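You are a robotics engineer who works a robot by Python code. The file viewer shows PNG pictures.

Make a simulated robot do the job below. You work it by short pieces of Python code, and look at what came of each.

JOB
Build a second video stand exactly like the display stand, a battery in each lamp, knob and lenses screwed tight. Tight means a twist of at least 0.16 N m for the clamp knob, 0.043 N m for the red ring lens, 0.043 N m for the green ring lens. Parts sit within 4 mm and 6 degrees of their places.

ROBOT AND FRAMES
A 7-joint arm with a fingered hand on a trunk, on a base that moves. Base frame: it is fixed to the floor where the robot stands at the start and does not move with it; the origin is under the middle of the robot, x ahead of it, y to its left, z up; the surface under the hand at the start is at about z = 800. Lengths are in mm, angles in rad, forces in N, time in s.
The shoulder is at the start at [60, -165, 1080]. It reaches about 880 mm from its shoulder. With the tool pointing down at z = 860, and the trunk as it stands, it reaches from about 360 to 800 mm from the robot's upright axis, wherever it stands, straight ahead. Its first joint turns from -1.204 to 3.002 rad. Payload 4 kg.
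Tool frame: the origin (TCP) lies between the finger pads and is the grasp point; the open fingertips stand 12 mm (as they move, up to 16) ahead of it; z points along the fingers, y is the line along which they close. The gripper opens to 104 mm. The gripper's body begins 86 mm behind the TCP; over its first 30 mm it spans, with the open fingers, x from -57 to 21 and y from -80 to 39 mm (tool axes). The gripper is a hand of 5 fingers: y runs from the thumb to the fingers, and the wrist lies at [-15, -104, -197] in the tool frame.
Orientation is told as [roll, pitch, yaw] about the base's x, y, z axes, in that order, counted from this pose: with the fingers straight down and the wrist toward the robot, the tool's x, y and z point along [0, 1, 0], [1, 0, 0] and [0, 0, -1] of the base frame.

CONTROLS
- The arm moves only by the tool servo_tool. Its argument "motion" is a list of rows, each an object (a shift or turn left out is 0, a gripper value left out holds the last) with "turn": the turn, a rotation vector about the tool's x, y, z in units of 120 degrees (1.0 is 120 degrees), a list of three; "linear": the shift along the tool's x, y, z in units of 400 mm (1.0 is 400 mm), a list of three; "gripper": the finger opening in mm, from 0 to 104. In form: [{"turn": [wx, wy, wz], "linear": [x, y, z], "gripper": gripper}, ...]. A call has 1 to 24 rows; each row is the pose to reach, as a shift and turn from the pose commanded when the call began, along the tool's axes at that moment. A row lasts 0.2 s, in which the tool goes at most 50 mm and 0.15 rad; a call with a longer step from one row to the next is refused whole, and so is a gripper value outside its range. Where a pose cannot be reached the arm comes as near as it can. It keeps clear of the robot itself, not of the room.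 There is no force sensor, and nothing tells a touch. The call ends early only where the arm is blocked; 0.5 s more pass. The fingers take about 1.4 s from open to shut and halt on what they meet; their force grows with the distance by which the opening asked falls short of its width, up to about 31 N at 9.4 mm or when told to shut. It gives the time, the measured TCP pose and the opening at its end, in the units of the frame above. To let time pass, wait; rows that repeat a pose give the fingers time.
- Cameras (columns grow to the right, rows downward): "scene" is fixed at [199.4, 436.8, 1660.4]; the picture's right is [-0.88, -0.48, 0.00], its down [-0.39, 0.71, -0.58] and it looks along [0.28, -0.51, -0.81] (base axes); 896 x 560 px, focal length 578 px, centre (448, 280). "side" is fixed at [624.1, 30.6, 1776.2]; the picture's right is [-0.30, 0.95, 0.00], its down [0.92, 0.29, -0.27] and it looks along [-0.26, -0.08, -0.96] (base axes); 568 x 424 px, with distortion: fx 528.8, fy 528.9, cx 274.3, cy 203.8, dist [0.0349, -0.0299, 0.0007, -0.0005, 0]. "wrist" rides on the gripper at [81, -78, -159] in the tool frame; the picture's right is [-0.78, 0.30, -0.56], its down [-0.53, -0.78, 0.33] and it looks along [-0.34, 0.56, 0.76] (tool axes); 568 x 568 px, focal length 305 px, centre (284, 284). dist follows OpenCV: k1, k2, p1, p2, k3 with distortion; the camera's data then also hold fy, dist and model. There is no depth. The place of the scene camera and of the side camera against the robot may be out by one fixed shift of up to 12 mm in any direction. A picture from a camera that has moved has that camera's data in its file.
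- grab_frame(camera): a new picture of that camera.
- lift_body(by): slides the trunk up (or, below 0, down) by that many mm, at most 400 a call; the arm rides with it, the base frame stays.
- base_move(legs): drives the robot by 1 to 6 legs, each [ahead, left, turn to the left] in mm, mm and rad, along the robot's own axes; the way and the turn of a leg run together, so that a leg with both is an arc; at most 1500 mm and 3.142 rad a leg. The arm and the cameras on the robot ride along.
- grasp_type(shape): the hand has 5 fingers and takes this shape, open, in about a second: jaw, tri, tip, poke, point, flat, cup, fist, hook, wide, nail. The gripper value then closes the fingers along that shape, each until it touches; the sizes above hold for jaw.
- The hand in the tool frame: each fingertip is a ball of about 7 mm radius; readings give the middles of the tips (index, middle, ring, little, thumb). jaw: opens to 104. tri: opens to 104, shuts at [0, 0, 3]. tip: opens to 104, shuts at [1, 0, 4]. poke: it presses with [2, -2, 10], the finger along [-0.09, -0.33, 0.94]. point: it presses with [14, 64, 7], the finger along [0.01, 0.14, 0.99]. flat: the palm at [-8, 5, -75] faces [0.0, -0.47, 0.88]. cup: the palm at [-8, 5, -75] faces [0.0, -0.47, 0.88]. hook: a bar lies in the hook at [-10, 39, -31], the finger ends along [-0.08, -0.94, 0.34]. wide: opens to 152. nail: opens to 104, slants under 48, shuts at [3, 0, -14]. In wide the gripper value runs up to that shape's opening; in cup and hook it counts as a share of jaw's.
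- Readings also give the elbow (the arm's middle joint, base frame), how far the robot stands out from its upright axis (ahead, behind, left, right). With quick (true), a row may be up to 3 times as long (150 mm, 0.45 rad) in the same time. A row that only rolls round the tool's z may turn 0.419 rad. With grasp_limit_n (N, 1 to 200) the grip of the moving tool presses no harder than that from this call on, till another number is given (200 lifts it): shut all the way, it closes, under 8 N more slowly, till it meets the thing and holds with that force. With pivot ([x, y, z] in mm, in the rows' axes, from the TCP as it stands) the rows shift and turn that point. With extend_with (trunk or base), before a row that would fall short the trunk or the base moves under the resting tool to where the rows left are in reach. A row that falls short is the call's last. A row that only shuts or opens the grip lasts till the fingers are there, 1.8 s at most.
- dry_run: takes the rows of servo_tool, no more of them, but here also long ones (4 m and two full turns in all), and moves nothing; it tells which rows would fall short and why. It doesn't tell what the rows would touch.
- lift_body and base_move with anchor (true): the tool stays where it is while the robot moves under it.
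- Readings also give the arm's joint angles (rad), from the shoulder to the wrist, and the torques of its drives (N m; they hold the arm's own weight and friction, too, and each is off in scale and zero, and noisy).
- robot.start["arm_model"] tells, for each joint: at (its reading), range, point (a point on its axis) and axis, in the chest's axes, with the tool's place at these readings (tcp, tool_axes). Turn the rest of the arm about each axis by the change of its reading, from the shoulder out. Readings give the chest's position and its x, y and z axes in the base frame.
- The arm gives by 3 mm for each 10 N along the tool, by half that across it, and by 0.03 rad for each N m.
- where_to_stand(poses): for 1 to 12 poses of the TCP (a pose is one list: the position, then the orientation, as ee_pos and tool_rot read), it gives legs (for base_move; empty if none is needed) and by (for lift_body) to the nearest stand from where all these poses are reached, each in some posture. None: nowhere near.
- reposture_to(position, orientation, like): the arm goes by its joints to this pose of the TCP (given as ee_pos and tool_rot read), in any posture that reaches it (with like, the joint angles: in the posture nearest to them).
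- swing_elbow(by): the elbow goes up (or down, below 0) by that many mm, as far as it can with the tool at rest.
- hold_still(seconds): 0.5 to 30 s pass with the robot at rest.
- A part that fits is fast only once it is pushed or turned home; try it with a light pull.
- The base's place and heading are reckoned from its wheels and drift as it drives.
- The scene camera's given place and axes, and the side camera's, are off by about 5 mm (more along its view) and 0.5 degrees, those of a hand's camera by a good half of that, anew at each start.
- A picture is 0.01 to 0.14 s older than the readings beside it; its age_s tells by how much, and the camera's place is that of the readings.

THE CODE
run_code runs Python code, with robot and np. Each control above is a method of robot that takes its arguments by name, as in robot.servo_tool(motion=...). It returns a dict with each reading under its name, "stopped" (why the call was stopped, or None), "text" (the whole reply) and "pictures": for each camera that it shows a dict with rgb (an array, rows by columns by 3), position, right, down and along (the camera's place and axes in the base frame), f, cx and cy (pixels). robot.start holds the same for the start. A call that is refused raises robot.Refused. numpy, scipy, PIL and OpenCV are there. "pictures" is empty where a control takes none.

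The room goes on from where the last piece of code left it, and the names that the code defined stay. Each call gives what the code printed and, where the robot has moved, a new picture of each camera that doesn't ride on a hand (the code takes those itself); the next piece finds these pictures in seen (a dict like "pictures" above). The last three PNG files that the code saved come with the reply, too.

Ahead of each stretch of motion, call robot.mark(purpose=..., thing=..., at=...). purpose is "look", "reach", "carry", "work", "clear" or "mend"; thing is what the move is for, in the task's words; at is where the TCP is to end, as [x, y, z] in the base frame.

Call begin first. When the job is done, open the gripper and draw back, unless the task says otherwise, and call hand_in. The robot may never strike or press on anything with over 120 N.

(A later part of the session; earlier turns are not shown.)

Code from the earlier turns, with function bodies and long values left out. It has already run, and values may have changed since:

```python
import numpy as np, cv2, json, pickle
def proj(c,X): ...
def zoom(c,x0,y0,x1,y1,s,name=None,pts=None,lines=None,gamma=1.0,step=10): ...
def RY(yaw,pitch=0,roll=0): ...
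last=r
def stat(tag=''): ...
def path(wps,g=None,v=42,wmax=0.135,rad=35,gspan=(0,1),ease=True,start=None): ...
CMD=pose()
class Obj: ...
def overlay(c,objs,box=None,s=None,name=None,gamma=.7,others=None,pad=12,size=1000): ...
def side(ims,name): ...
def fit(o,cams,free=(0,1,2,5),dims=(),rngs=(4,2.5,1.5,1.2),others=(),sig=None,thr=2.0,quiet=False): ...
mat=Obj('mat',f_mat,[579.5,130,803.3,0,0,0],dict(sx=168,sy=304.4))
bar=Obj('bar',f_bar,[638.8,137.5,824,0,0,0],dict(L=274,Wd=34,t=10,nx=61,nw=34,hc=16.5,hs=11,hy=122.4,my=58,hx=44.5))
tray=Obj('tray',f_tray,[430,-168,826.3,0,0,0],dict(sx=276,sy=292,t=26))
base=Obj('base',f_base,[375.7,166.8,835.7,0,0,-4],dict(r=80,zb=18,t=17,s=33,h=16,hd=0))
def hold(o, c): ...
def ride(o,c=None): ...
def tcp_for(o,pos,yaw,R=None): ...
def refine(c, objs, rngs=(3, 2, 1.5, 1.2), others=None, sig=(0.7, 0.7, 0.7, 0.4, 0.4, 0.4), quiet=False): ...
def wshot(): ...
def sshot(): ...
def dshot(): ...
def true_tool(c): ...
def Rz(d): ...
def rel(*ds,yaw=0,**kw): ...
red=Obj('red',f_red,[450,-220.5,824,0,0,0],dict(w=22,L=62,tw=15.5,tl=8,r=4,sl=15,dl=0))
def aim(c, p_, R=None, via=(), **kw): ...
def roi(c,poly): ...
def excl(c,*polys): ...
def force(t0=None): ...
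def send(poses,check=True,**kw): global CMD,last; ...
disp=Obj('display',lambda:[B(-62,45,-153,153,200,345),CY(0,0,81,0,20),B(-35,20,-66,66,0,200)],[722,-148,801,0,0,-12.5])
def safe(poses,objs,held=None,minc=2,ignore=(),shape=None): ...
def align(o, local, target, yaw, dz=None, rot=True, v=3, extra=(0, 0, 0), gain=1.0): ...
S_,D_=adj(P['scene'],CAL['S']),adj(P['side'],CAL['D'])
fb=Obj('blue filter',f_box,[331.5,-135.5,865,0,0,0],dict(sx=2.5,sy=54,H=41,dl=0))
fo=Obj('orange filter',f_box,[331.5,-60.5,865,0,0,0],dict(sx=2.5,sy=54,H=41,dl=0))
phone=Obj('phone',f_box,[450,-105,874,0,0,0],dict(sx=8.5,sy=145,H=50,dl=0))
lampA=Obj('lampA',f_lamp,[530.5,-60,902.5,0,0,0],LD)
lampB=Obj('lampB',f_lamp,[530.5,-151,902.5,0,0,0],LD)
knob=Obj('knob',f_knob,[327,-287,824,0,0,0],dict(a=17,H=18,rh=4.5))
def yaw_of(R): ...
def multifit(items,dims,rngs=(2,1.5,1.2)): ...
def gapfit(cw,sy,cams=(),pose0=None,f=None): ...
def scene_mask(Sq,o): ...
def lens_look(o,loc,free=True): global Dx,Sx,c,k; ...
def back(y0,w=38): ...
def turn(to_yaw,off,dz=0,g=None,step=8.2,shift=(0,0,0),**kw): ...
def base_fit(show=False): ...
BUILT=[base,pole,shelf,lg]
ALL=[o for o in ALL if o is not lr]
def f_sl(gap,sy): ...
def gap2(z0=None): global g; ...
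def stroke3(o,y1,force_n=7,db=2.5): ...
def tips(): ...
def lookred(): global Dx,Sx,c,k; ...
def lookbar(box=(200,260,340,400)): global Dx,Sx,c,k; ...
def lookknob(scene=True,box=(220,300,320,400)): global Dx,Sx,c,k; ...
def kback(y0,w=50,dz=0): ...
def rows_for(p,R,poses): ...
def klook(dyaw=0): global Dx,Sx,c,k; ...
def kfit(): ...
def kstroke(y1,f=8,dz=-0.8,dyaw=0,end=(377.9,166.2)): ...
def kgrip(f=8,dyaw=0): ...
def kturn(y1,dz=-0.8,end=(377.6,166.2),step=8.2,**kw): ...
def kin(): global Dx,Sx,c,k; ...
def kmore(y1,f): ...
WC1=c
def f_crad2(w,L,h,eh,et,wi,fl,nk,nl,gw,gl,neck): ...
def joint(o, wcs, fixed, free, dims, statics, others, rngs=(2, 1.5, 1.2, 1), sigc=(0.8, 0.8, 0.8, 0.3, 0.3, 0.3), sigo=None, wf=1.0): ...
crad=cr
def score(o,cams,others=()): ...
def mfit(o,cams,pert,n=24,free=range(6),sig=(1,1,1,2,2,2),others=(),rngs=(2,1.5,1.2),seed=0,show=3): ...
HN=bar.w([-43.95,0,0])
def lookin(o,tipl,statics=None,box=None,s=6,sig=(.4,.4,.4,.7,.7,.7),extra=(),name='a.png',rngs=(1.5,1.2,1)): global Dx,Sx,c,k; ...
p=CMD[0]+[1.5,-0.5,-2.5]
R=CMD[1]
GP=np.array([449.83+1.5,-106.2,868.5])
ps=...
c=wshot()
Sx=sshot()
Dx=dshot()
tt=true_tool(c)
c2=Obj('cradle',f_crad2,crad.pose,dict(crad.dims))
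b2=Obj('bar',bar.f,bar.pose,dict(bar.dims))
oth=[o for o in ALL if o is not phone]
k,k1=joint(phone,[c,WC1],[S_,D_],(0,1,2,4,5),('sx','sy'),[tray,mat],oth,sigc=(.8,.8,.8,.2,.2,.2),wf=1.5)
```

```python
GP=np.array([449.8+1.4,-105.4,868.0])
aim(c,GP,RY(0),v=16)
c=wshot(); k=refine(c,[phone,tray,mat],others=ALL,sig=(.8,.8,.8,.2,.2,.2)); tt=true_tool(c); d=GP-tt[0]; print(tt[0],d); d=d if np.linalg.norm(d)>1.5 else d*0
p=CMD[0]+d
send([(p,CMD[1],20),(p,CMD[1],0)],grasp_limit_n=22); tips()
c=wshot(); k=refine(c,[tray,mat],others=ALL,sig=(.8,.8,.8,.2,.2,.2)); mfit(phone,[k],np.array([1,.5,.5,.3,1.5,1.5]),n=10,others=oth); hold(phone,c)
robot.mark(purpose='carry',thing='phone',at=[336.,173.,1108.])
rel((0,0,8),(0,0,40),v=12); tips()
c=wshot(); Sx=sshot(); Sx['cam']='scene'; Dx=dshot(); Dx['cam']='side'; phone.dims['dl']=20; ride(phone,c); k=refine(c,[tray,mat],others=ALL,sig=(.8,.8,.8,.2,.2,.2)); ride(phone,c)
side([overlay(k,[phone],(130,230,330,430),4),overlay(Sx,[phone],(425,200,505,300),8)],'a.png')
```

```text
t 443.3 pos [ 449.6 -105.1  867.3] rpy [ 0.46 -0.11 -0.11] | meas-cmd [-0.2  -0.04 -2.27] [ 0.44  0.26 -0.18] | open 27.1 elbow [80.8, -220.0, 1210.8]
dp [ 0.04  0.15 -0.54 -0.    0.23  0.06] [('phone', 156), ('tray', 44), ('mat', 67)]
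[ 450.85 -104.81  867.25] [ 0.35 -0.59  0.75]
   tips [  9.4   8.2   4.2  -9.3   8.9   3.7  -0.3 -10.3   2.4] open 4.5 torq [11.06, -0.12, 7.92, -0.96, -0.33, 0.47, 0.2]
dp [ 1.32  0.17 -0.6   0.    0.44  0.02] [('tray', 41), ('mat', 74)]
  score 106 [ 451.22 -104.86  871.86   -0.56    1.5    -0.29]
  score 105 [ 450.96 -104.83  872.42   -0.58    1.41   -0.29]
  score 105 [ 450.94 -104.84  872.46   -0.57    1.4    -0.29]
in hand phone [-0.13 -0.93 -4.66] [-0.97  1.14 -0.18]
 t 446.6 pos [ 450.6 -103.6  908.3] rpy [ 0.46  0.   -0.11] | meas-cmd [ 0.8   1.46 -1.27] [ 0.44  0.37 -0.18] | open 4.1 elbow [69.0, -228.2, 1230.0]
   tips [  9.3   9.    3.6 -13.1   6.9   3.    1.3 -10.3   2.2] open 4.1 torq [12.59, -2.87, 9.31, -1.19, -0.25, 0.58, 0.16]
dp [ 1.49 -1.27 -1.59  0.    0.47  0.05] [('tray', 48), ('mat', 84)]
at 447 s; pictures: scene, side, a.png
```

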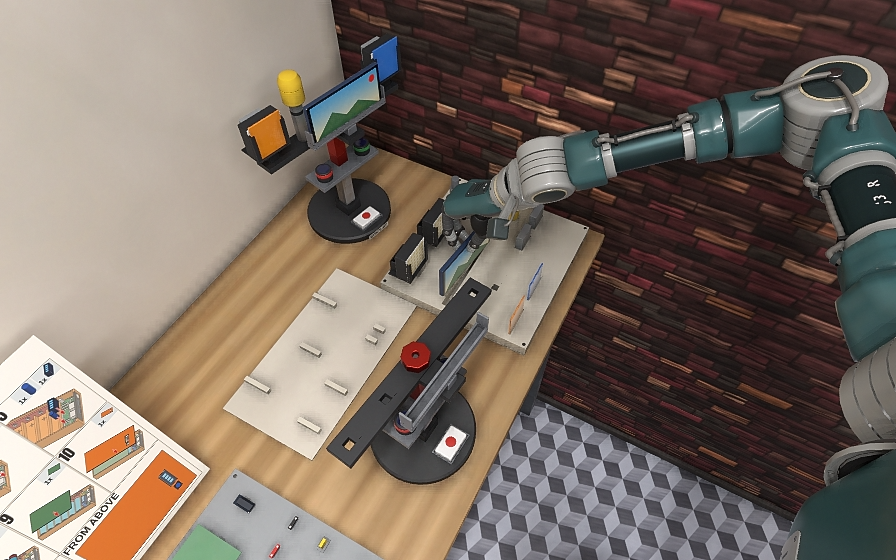

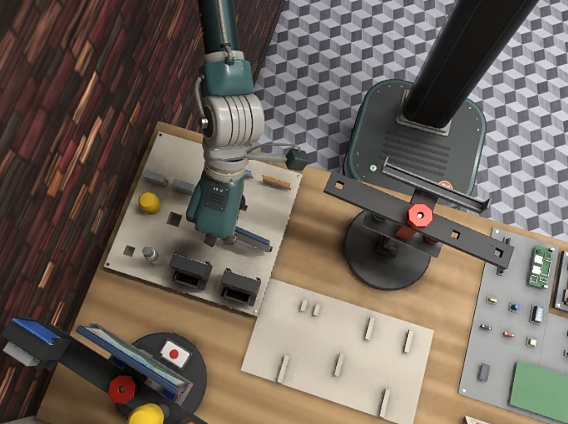

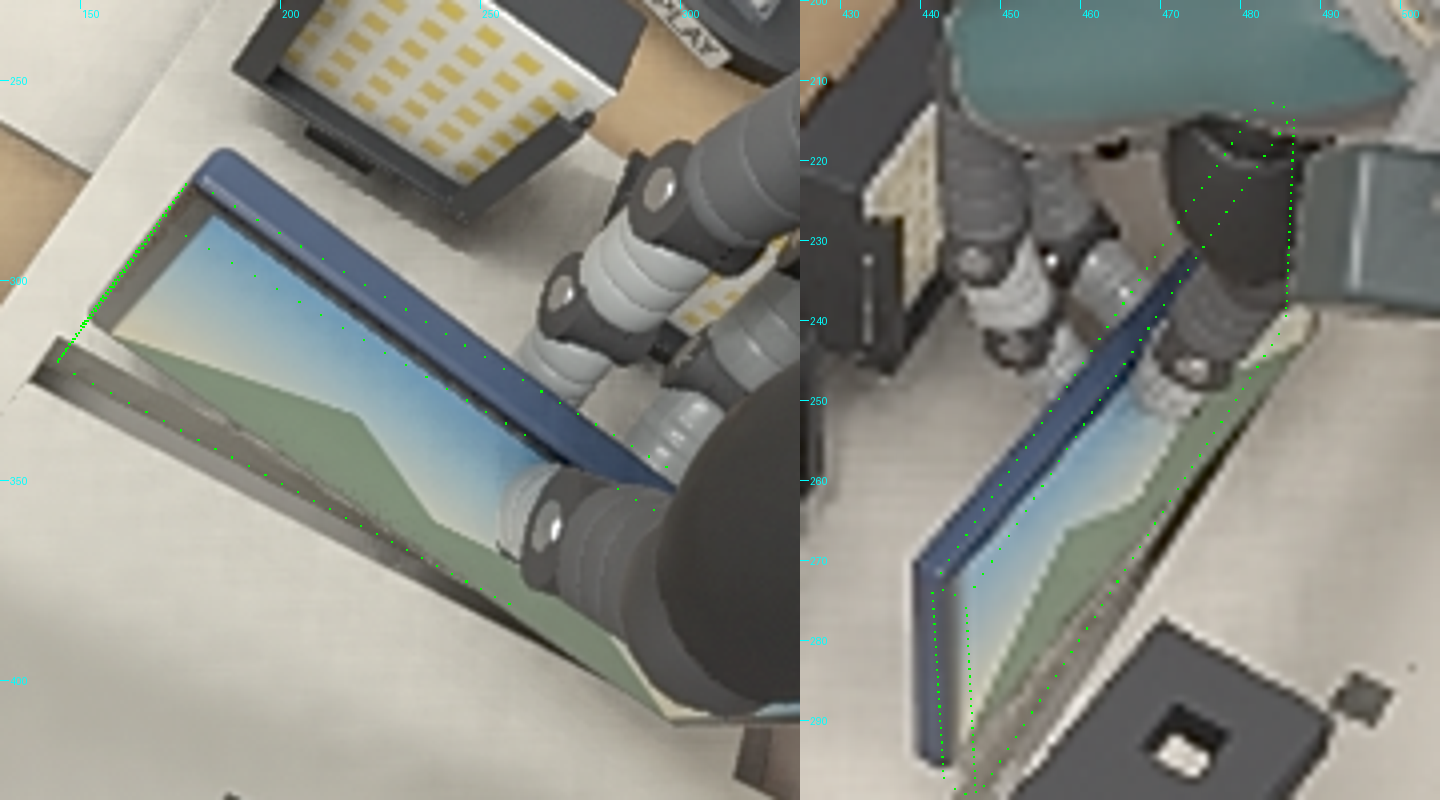

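```python
Sp=roi(Sx,[(436,268),(466,236),(470,250),(480,252),(486,240),(492,240),(448,300),(436,300)])
phone.pose[5]-=7
mfit(phone,[k,Sp],np.array([1.5,1,1,1,2,3]),n=30,rngs=(3,2,1.5,1.2))
fit(phone,[k,Sp],free=range(6),dims=('dl',),rngs=(2,1.5,1.2),sig=[1,1,1,2,2,2,3]); hold(phone,c)
side([overlay(k,[phone],(140,250,340,450),4),overlay(Sx,[phone],(425,200,505,300),8)],'a.png')
```

```text
score 183 [ 450.05 -105.21  913.41    0.11    0.38   -5.43]
  score 183 [ 449.31 -105.18  914.53    0.18    0.23   -6.01]
  score 166 [ 448.39 -105.1   915.72   -0.03   -0.29   -6.61]
phone [ 449.28 -105.18  914.26   -0.02    0.79   -6.42] {'sx': 7.57, 'sy': 143.81, 'H': 50.0, 'dl': 17.71} sd [0.58 0.11 1.   0.17 0.67 0.19 1.62] [('wr', 124, 0.12), ('sc', 133, 0.2)]
in hand phone [ 0.01 -2.91 -7.59] [-0.36  0.33 -6.32]
at 447 s; pictures: a.png
```

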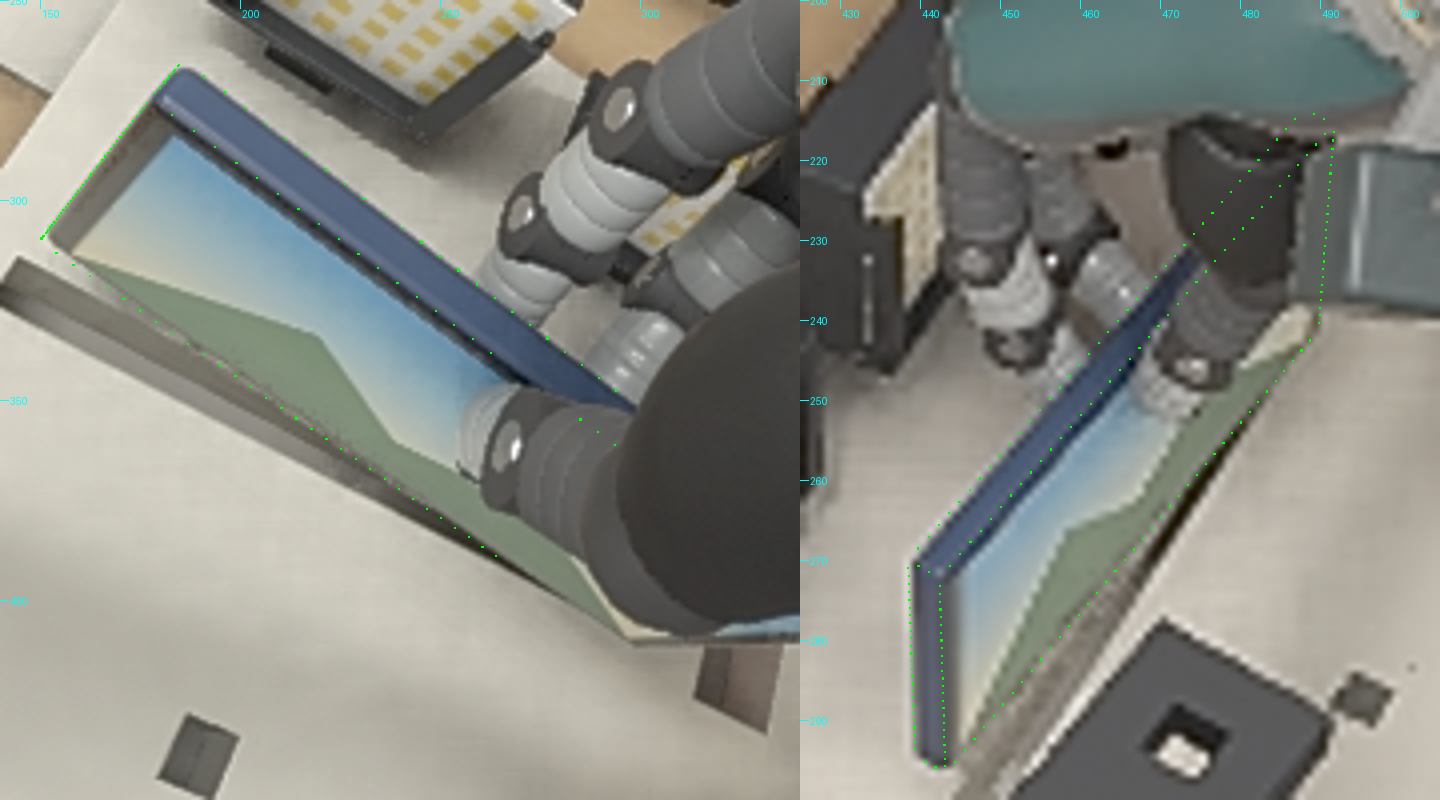

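```python
ALL.remove(phone); phone.dims['dl']=18.5; PH=68.5
crad.pose[:]=[334.55,172.85,1038.8,0,0,-6.1]
pT,RT=tcp_for(phone,[334.55,172.85,1068.3+5+PH],-6.1)
p0=CMD[0].copy()
ps=path([(np.array([440,-100,1090.]),CMD[1]),(np.array([385,0,1160.]),RT),(pT+[5,-25,22],RT),(pT+[0,0,14],RT),(pT,RT)],v=38)
safe(ps,ALL+BUILT+[disp],phone)
send(ps); stat(); tips()
TQ0=np.array(last['joint torques'])
c=wshot(); Sx=sshot(); Sx['cam']='scene'; Dx=dshot(); Dx['cam']='side'
ride(phone,c); k=refine(c,[bar,crad,base,mat],others=BUILT+[phone,mat]); ride(phone,c)
side([overlay(k,[phone,crad,bar],(110,220,370,480),4),overlay(Sx,[phone,crad],(380,270,520,440),6)],'a.png')
overlay(Dx,[phone,crad],(370,135,510,230),10,'b.png')
```

```text
15 rows; clearance {'cradle': (5.4, 'held', 14)}
 t 450.2 pos [ 336.1  173.8 1131. ] rpy [ 0.34 -0.17  0.34] | meas-cmd [-1.41  0.9  -3.23] [0.02 0.2  0.12] | open 2.6 elbow [157.8, -151.7, 1335.5]
   tips [ 9.7  7.7  2.6 -5.   9.5  3.4  0.  -9.9  2.7] open 2.6 torq [11.84, -4.1, 7.52, -3.69, -0.86, 0.07, 0.16]
dp [ 1.95 -0.9  -1.19  0.16  0.07 -0.07] [('bar', 132), ('cradle', 186), ('base', 126), ('mat', 62)]
at 450 s; pictures: scene, side, a.png, b.png
```

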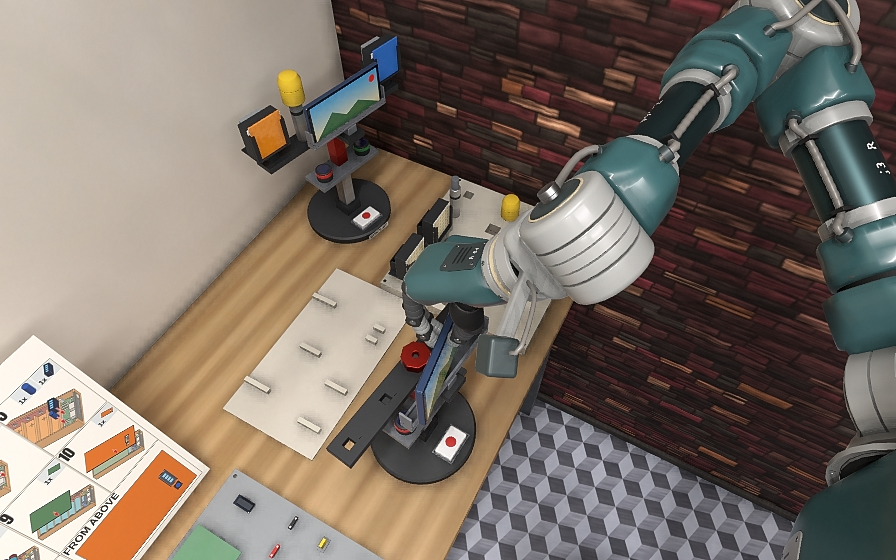

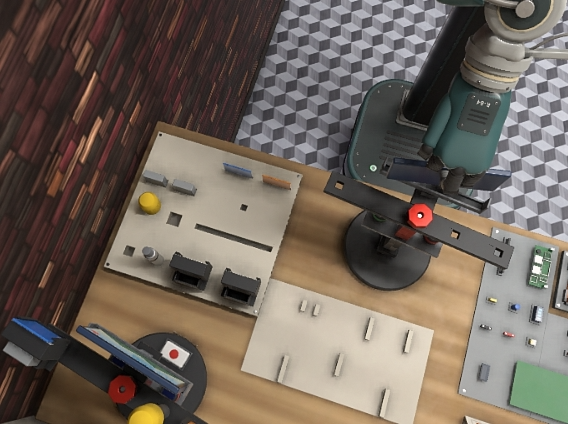

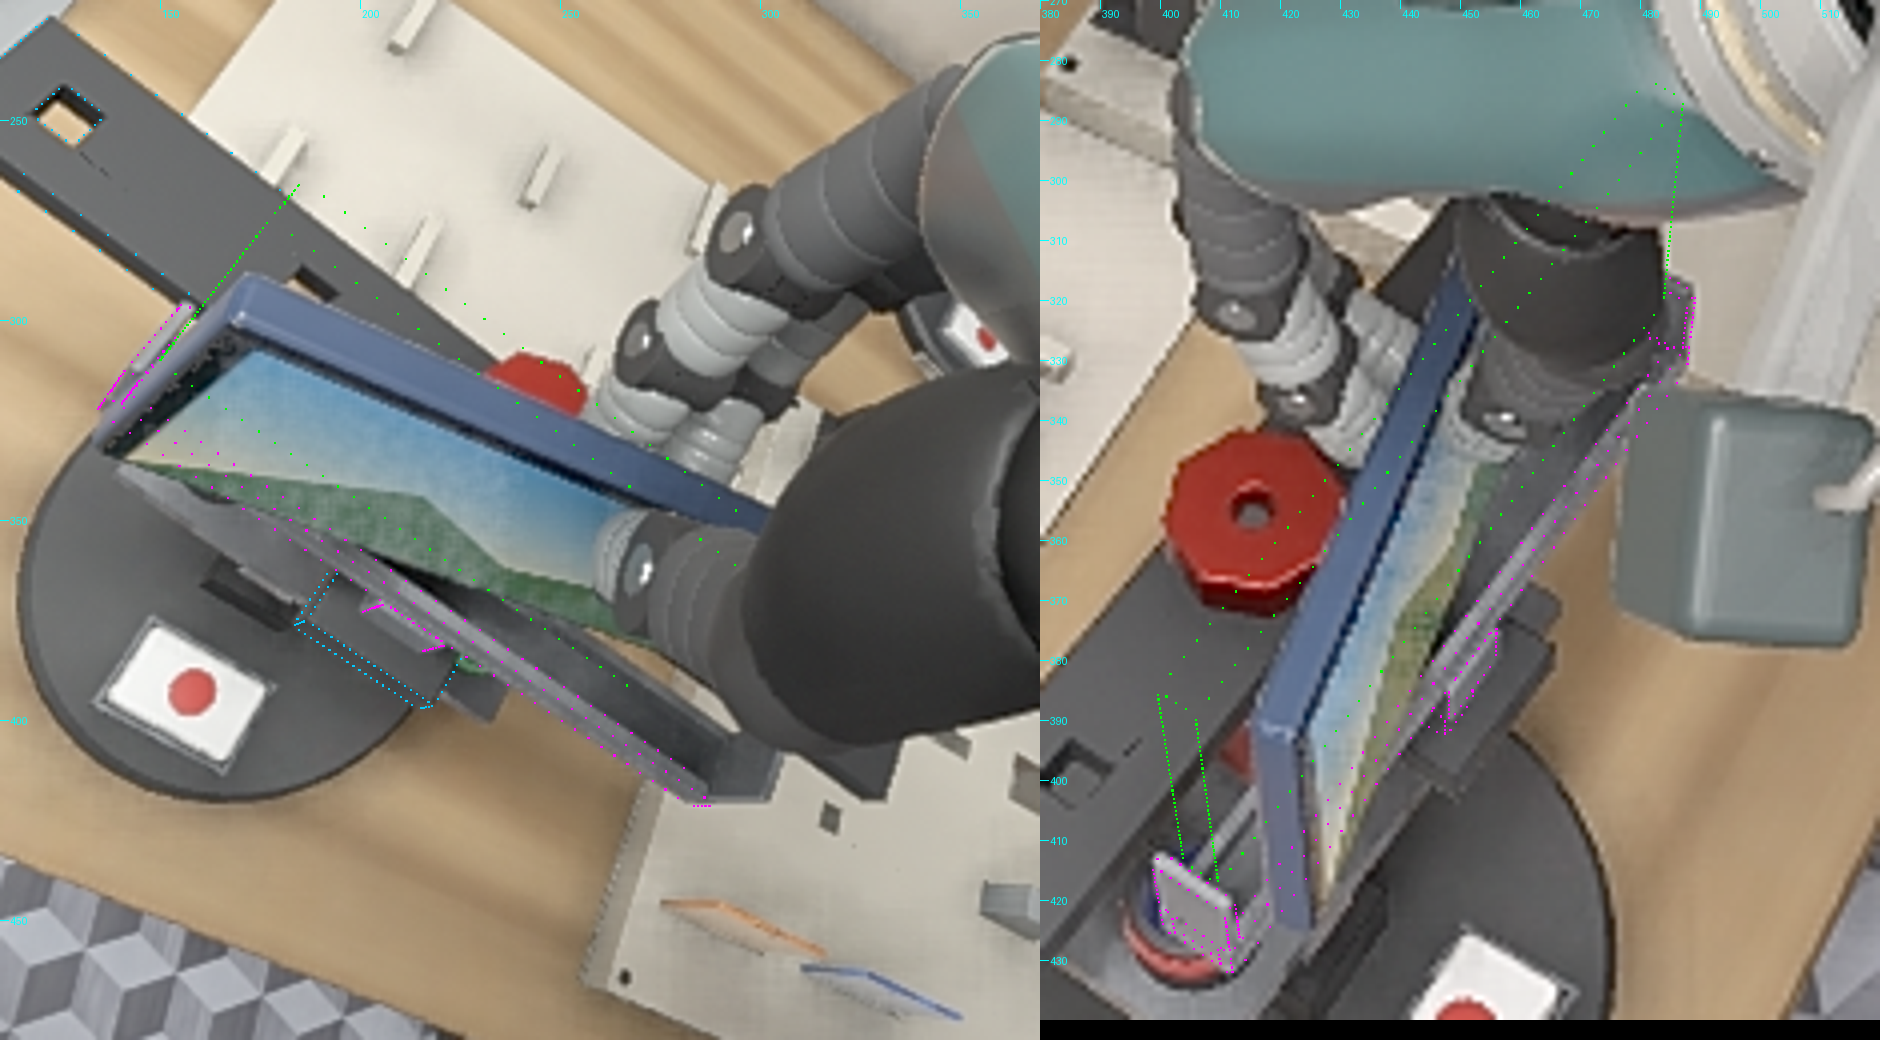

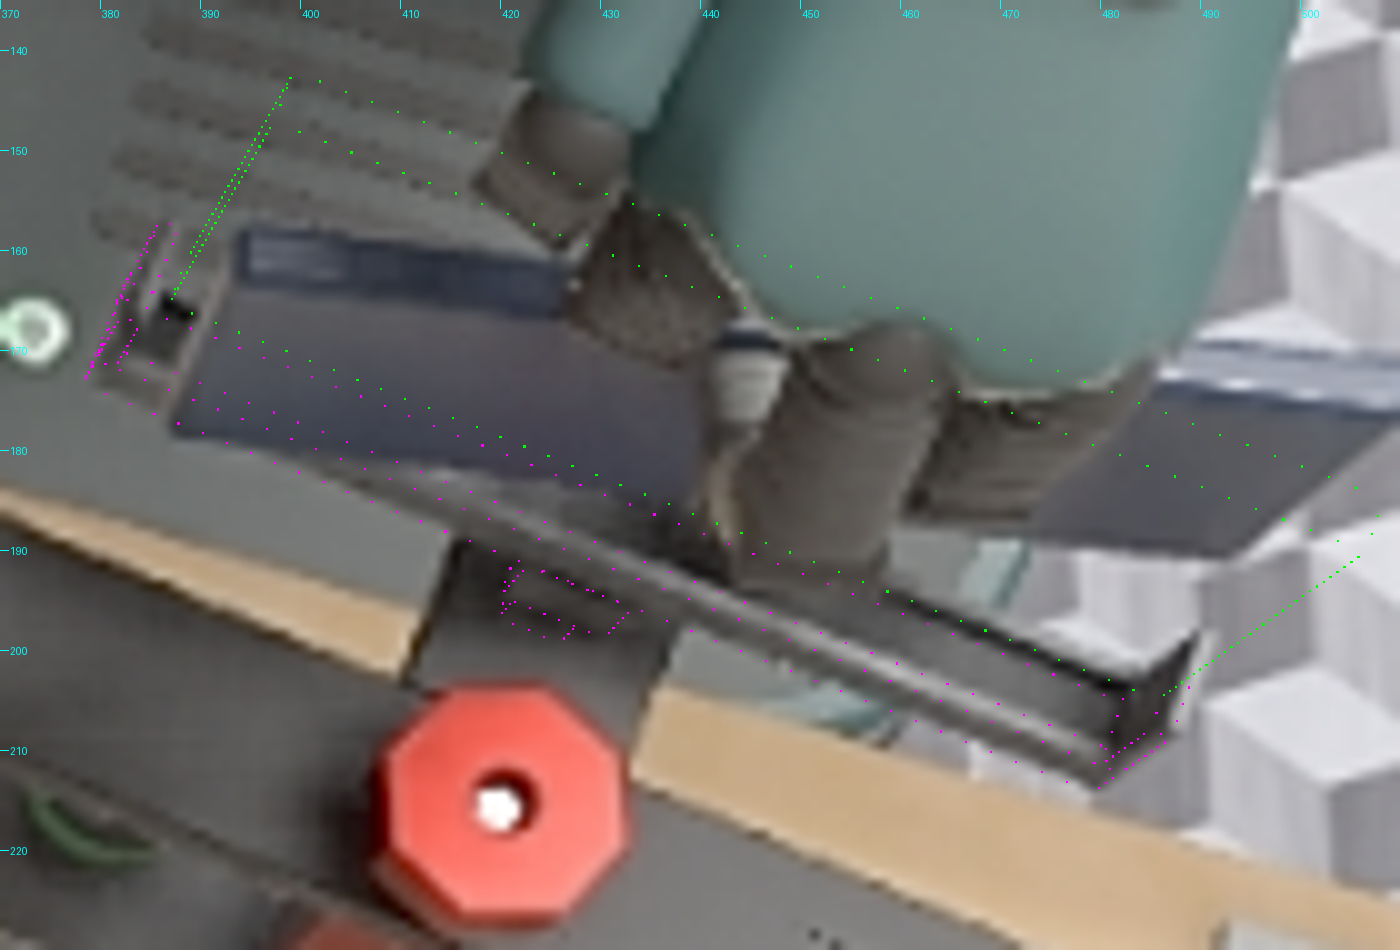

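```python
def phone_cams():
    Sp=excl(Sx,[(395,180),(660,180),(660,380),(474,380),(478,335),(462,352),(447,347),(449,312),(440,330),(434,350),(400,345)])
    Dp=excl(Dx,[(415,155),(430,60),(520,60),(492,165),(470,190),(440,197),(438,174),(424,168)])
    return [k,Sp,Dp]
phone.pose[5]+=15
mfit(phone,phone_cams(),np.array([1.5,1,1,1,2,3]),n=24,rngs=(3,2,1.5,1.2),others=BUILT)
fit(phone,phone_cams(),free=range(6),dims=('dl','sx','sy'),rngs=(1.5,1.2),sig=[1,1,1,2,2,2,3,.5,1],others=BUILT); hold(phone,c)
H_=50+phone.dims['dl']; print(phone.w([0,72,-H_]),phone.w([0,-72,-H_]))
side([overlay(k,[phone],(110,260,330,440),4),overlay(Sx,[phone],(400,290,480,440),5),overlay(Dx,[phone],(380,145,520,200),4)],'a.png')
```

```text
score 301 [ 336.49  172.89 1135.92    3.66    2.08    8.64]
  score 294 [ 336.42  172.93 1136.16    3.65    2.09    8.69]
  score 294 [ 336.32  172.91 1136.26    3.6     1.97    8.6 ]
phone [ 336.65  172.85 1135.51    3.76    2.27    8.67] {'sx': 7.77, 'sy': 143.88, 'H': 50.0, 'dl': 17.44} sd [0.14 0.1  0.34 0.15 0.17 0.11 0.64 0.11 0.17] [('wr', 160, 0.18), ('sc', 147, 0.19), ('si', 152, 0.1)]
in hand phone [-0.83 -0.97 -5.95] [3.29 2.52 8.43]
[ 322.7   247.87 1072.98] [ 344.    105.76 1063.55]
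at 450 s; pictures: a.png
```

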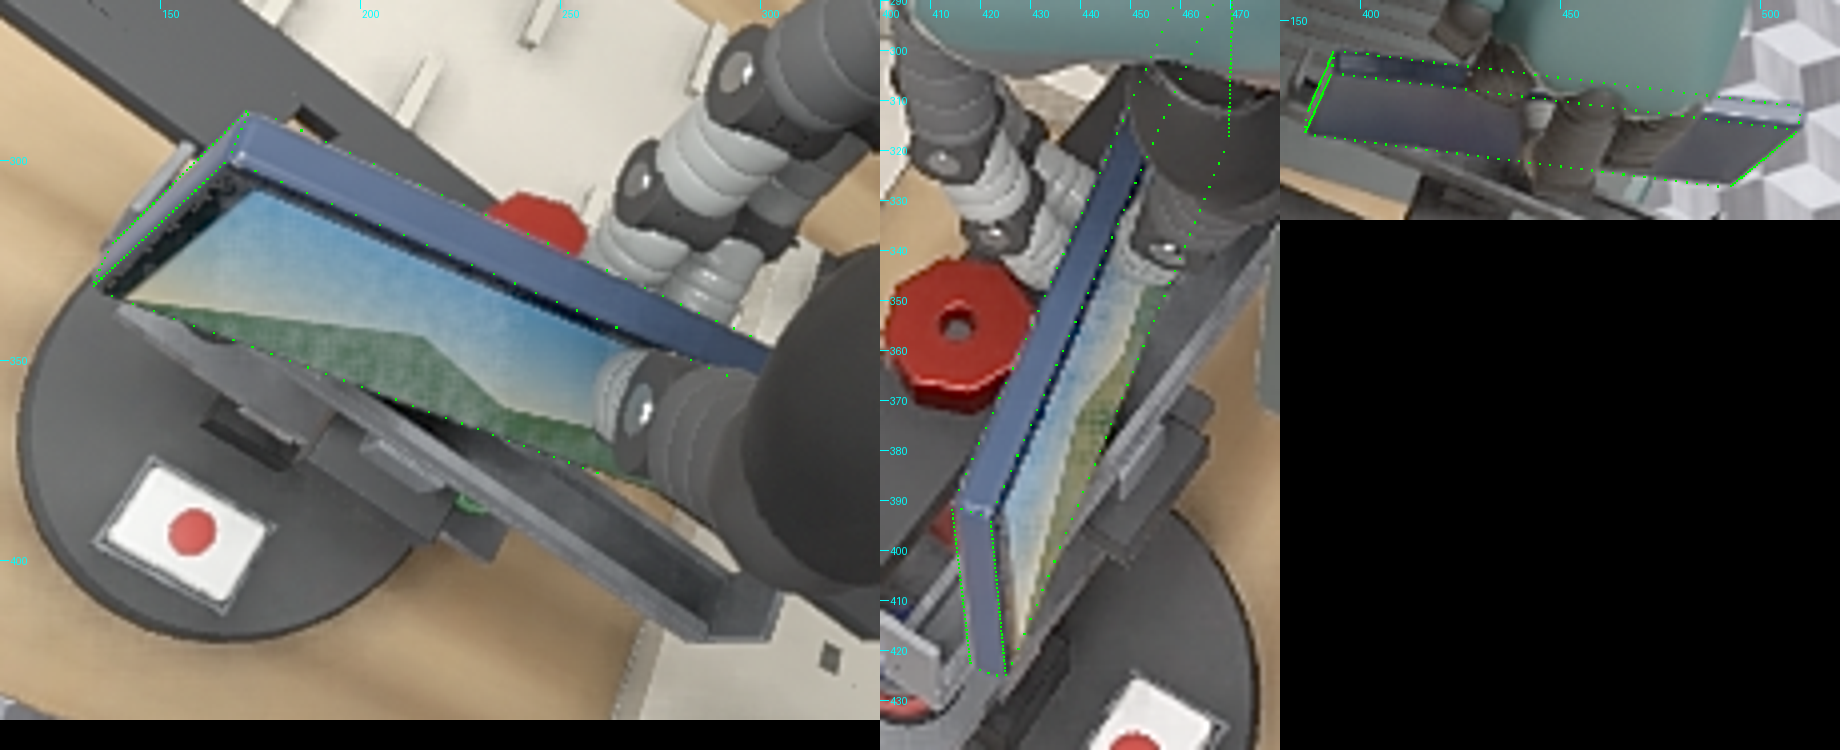

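```python
p,R=CMD
send([(p+[0,-1.5,4],Rz(-3)@R,0),(p+[0,-2,5],Rz(-6)@R,0),(p+[0,-2,5],Rz(-6)@R,0)],grasp_limit_n=11); stat(); tips()
def lookphone(n=14,pert=(1.5,1,1,2,2,6)):
    global c,k,Sx,Dx
    c=wshot(); Sx=sshot(); Sx['cam']='scene'; Dx=dshot(); Dx['cam']='side'
    ride(phone,c); k=refine(c,[bar,crad,base,mat],others=BUILT+[phone,mat],quiet=True); ride(phone,c)
    mfit(phone,phone_cams(),np.array(pert),n=n,rngs=(4,2.5,1.5,1.2) if pert[5]>2 else (2,1.5,1.2),others=BUILT,show=2)
    k=refine(c,[bar,crad,base,mat],others=BUILT+[phone,mat],quiet=True,rngs=(1.5,1.2)); fit(phone,phone_cams(),free=range(6),rngs=(1.5,1.2),sig=[1,1,1,2,2,2],others=BUILT,quiet=True); hold(phone,c)
    H_=50+phone.dims['dl']; Rc,tc=crad.Rt()
    print('phone',phone.pose,'corners in cradle frame',[np.round(Rc.T@(phone.w([0,s*72,-H_])-tc),1) for s in (1,-1)],'F',force())
    side([overlay(k,[phone,crad],(110,260,330,440),4),overlay(Sx,[phone,crad],(390,290,500,440),5)],'a.png'); overlay(Dx,[phone,crad],(370,135,520,220),8,'b.png')
lookphone(n=24)
```

```text
t 452.0 pos [ 338.   171.9 1136.5] rpy [ 0.57 -0.06 -5.79] | meas-cmd [ 0.49  1.   -2.73] [ 0.28  0.29 -0.01] | open 4.3 elbow [164.4, -143.2, 1342.2]
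   tips [ 8.8  8.4  4.8 -8.1  7.6  3.2 -0.5 -9.9  3.5] open 4.3 torq [12.14, -3.17, 7.46, -3.29, -0.96, -0.08, 0.22]
  score 172 [ 339.77  169.42 1138.42    2.3     2.25    7.24]
  score 165 [ 339.55  172.7  1140.93    2.2     2.43    3.5 ]
in hand phone [-2.85 -0.62 -4.16] [ 1.49  2.51 13.07]
phone [ 339.84  169.41 1138.41    2.19    2.36    7.3 ] corners in cradle frame [array([-14.2,  69. ,  35. ]), array([ 18.9, -71. ,  29.5])] F [ 1.68  2.25 -1.24]
at 452 s; pictures: scene, side, a.png, b.png
```

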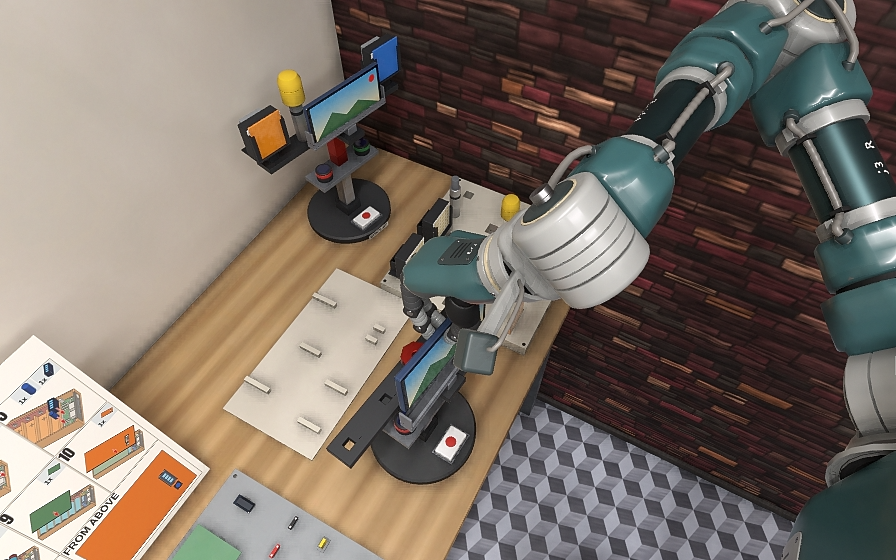

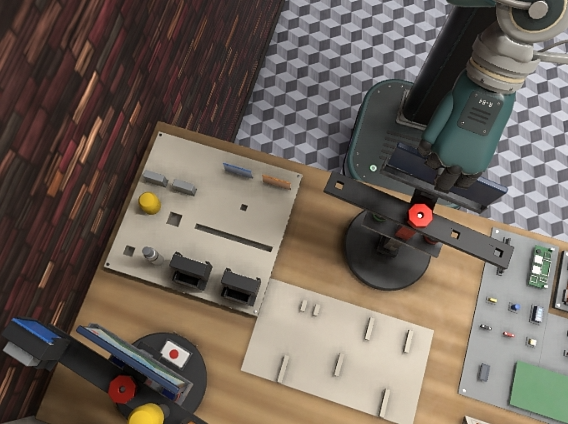

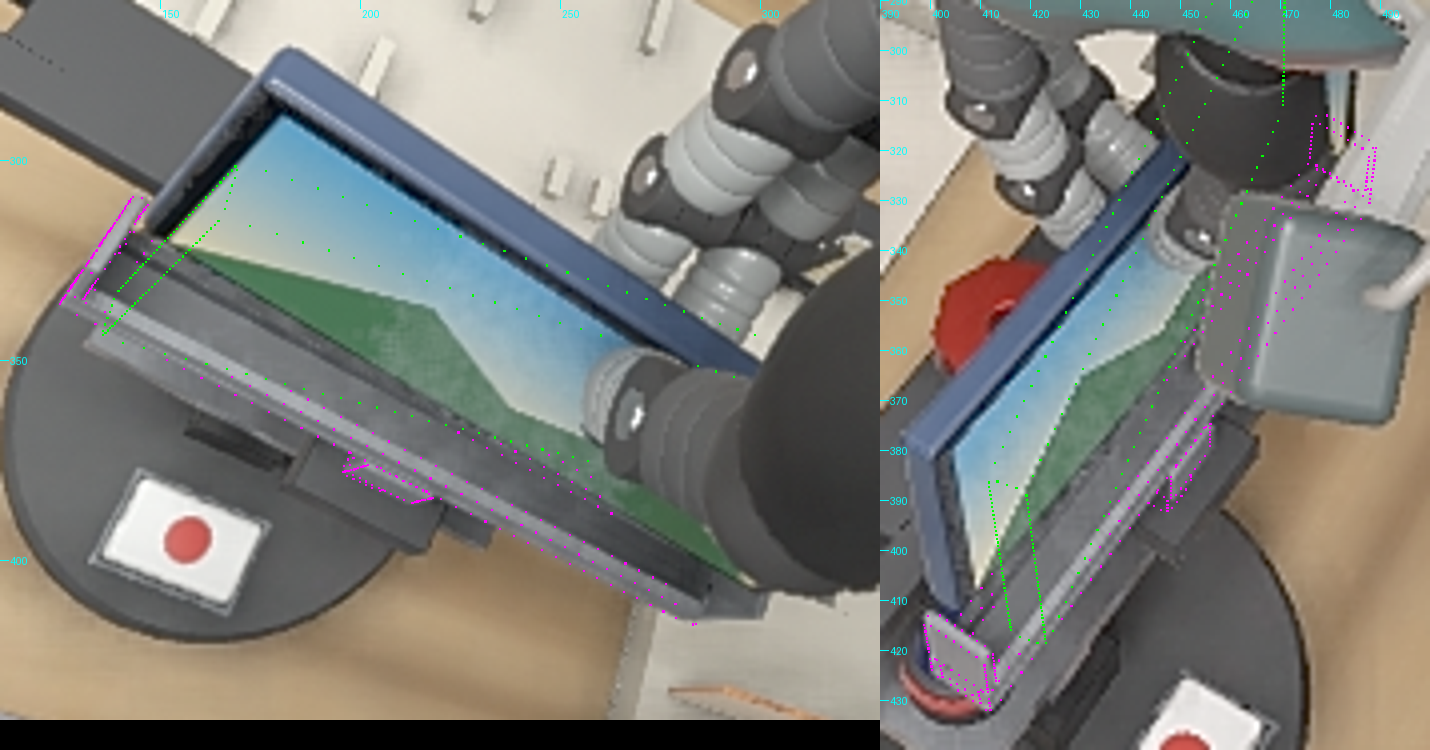

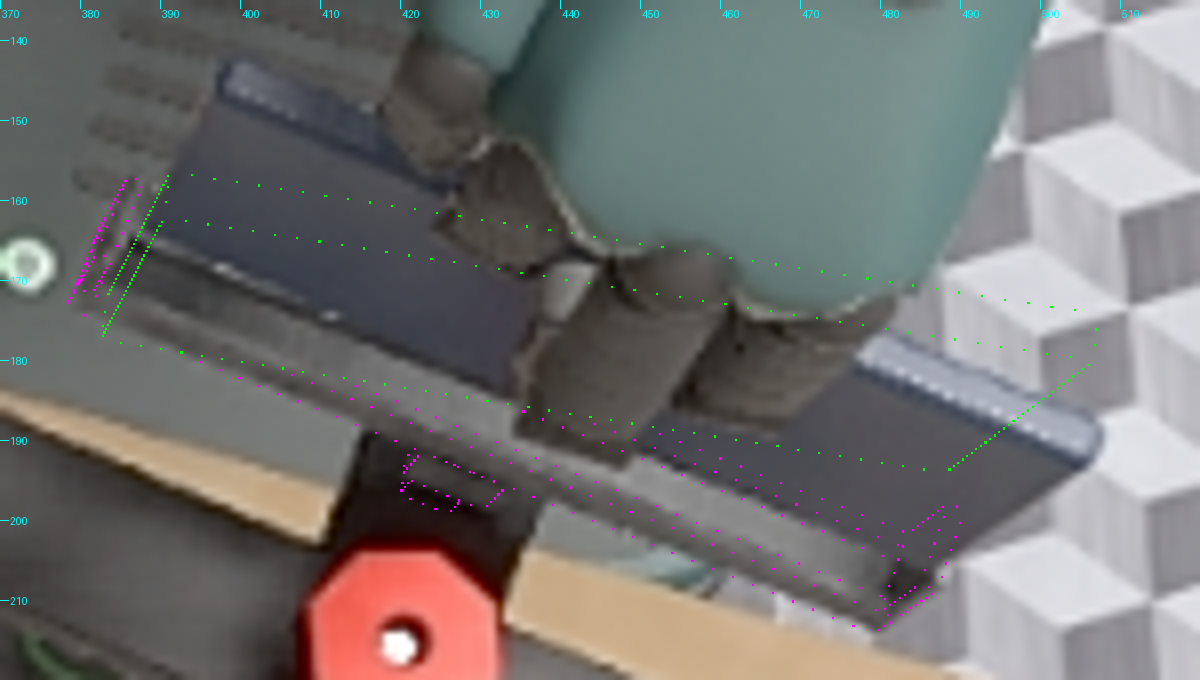

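```python
def phone_cams():
    t=np.array(proj(Sx,true_tool(c)[0]))-np.array([443,337]); t2=np.array(proj(Dx,true_tool(c)[0]))-np.array([450,166])
    Sp=excl(Sx,(np.array([(395,180),(660,180),(660,380),(452,378),(453,347),(443,342),(444,322),(434,338),(428,342),(400,335)])+t*[0,1]*0+TS).tolist())
    Dp=excl(Dx,(np.array([(415,150),(430,60),(520,60),(486,165),(470,190),(434,196),(433,172),(422,165)])+TD).tolist())
    return [k,Sp,Dp]
TS=np.zeros(2); TD=np.zeros(2); PS0=np.array(proj(Sx,true_tool(c)[0])); PD0=np.array(proj(Dx,true_tool(c)[0]))
phone.pose[:]=[337.5,171.5,1141,0.5,1,-6]; hold(phone,c)
lookphone(n=20,pert=(1.5,1,1,1.5,1.5,2.5))
```

```text
in hand phone [-0.98 -3.16 -6.73] [-0.21  0.99 -0.21]
  score 273 [ 339.27  171.78 1140.52    0.71    1.79   -8.22]
  score 273 [ 339.26  171.78 1140.54    0.71    1.79   -8.22]
in hand phone [-0.53 -1.39 -6.16] [ 0.01  1.77 -2.44]
phone [ 339.29  171.77 1140.54    0.72    1.8    -8.21] corners in cradle frame [array([ 5.4, 72.3, 35.2]), array([  0.1, -71.6,  33.4])] F [ 1.68  2.25 -1.24]
at 452 s; pictures: a.png, b.png
```

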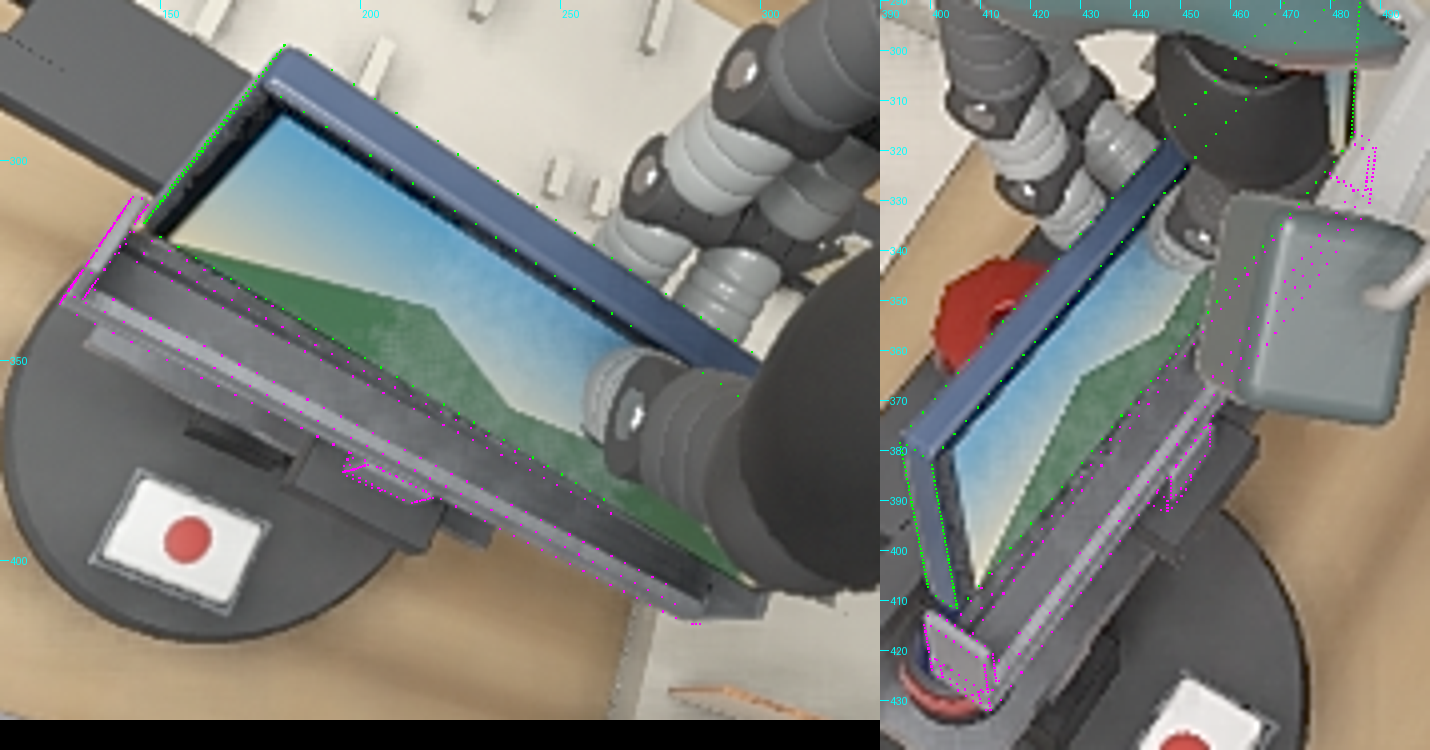

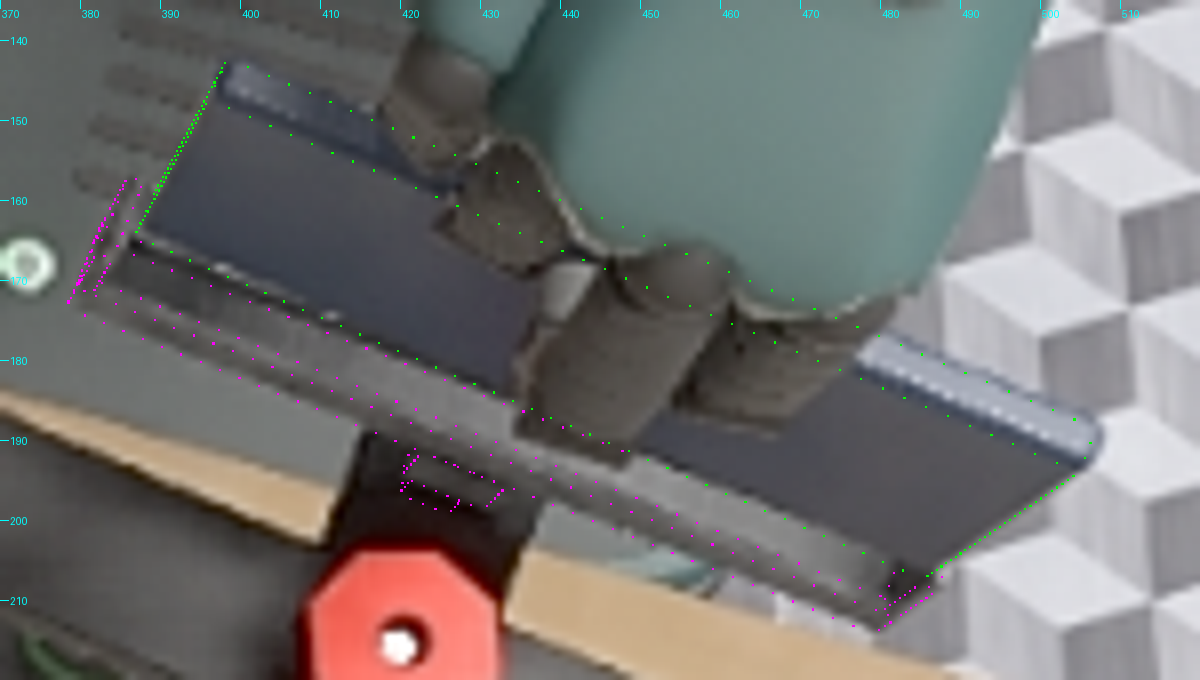

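```python
PH=50+phone.dims['dl']
def lp(**kw):
    global TS,TD,c
    c0=wshot(); c0['dp']=c['dp']; t=true_tool(c0)[0]; TS=np.array(proj(Sx,t))-PS0; TD=np.array(proj(Dx,t))-PD0
    lookphone(**kw)
align(phone,[0,0,-PH],crad.pose[:2],-6.1,[-0.5,-2.5],v=2); lp(n=8,pert=(.7,.5,.5,.7,.7,1.5))
```

```text
correct [-4.57  1.03  0.08] [-0.93 -1.7   2.12]
 t 453.3 pos [ 333.6  171.6 1136.1] rpy [-0.4  -1.89 -3.9 ] | meas-cmd [ 0.66 -0.33 -0.71] [ 0.09  0.24 -0.25] | open 4.3 elbow [160.8, -142.6, 1341.6]
  score 287 [ 334.77  170.48 1137.41    0.31    0.75   -6.16]
  score 287 [ 334.78  170.49 1137.39    0.37    0.77   -6.13]
in hand phone [-0.74 -0.46 -4.25] [ 0.35  2.61 -2.22]
phone [ 334.85  170.48 1137.31    0.24    0.86   -6.15] corners in cradle frame [array([-0.4, 70. , 31.4]), array([ -0.5, -74. ,  30.8])] F [ 0.82  0.6  -0.71]
at 453 s; pictures: scene, side, a.png, b.png
```

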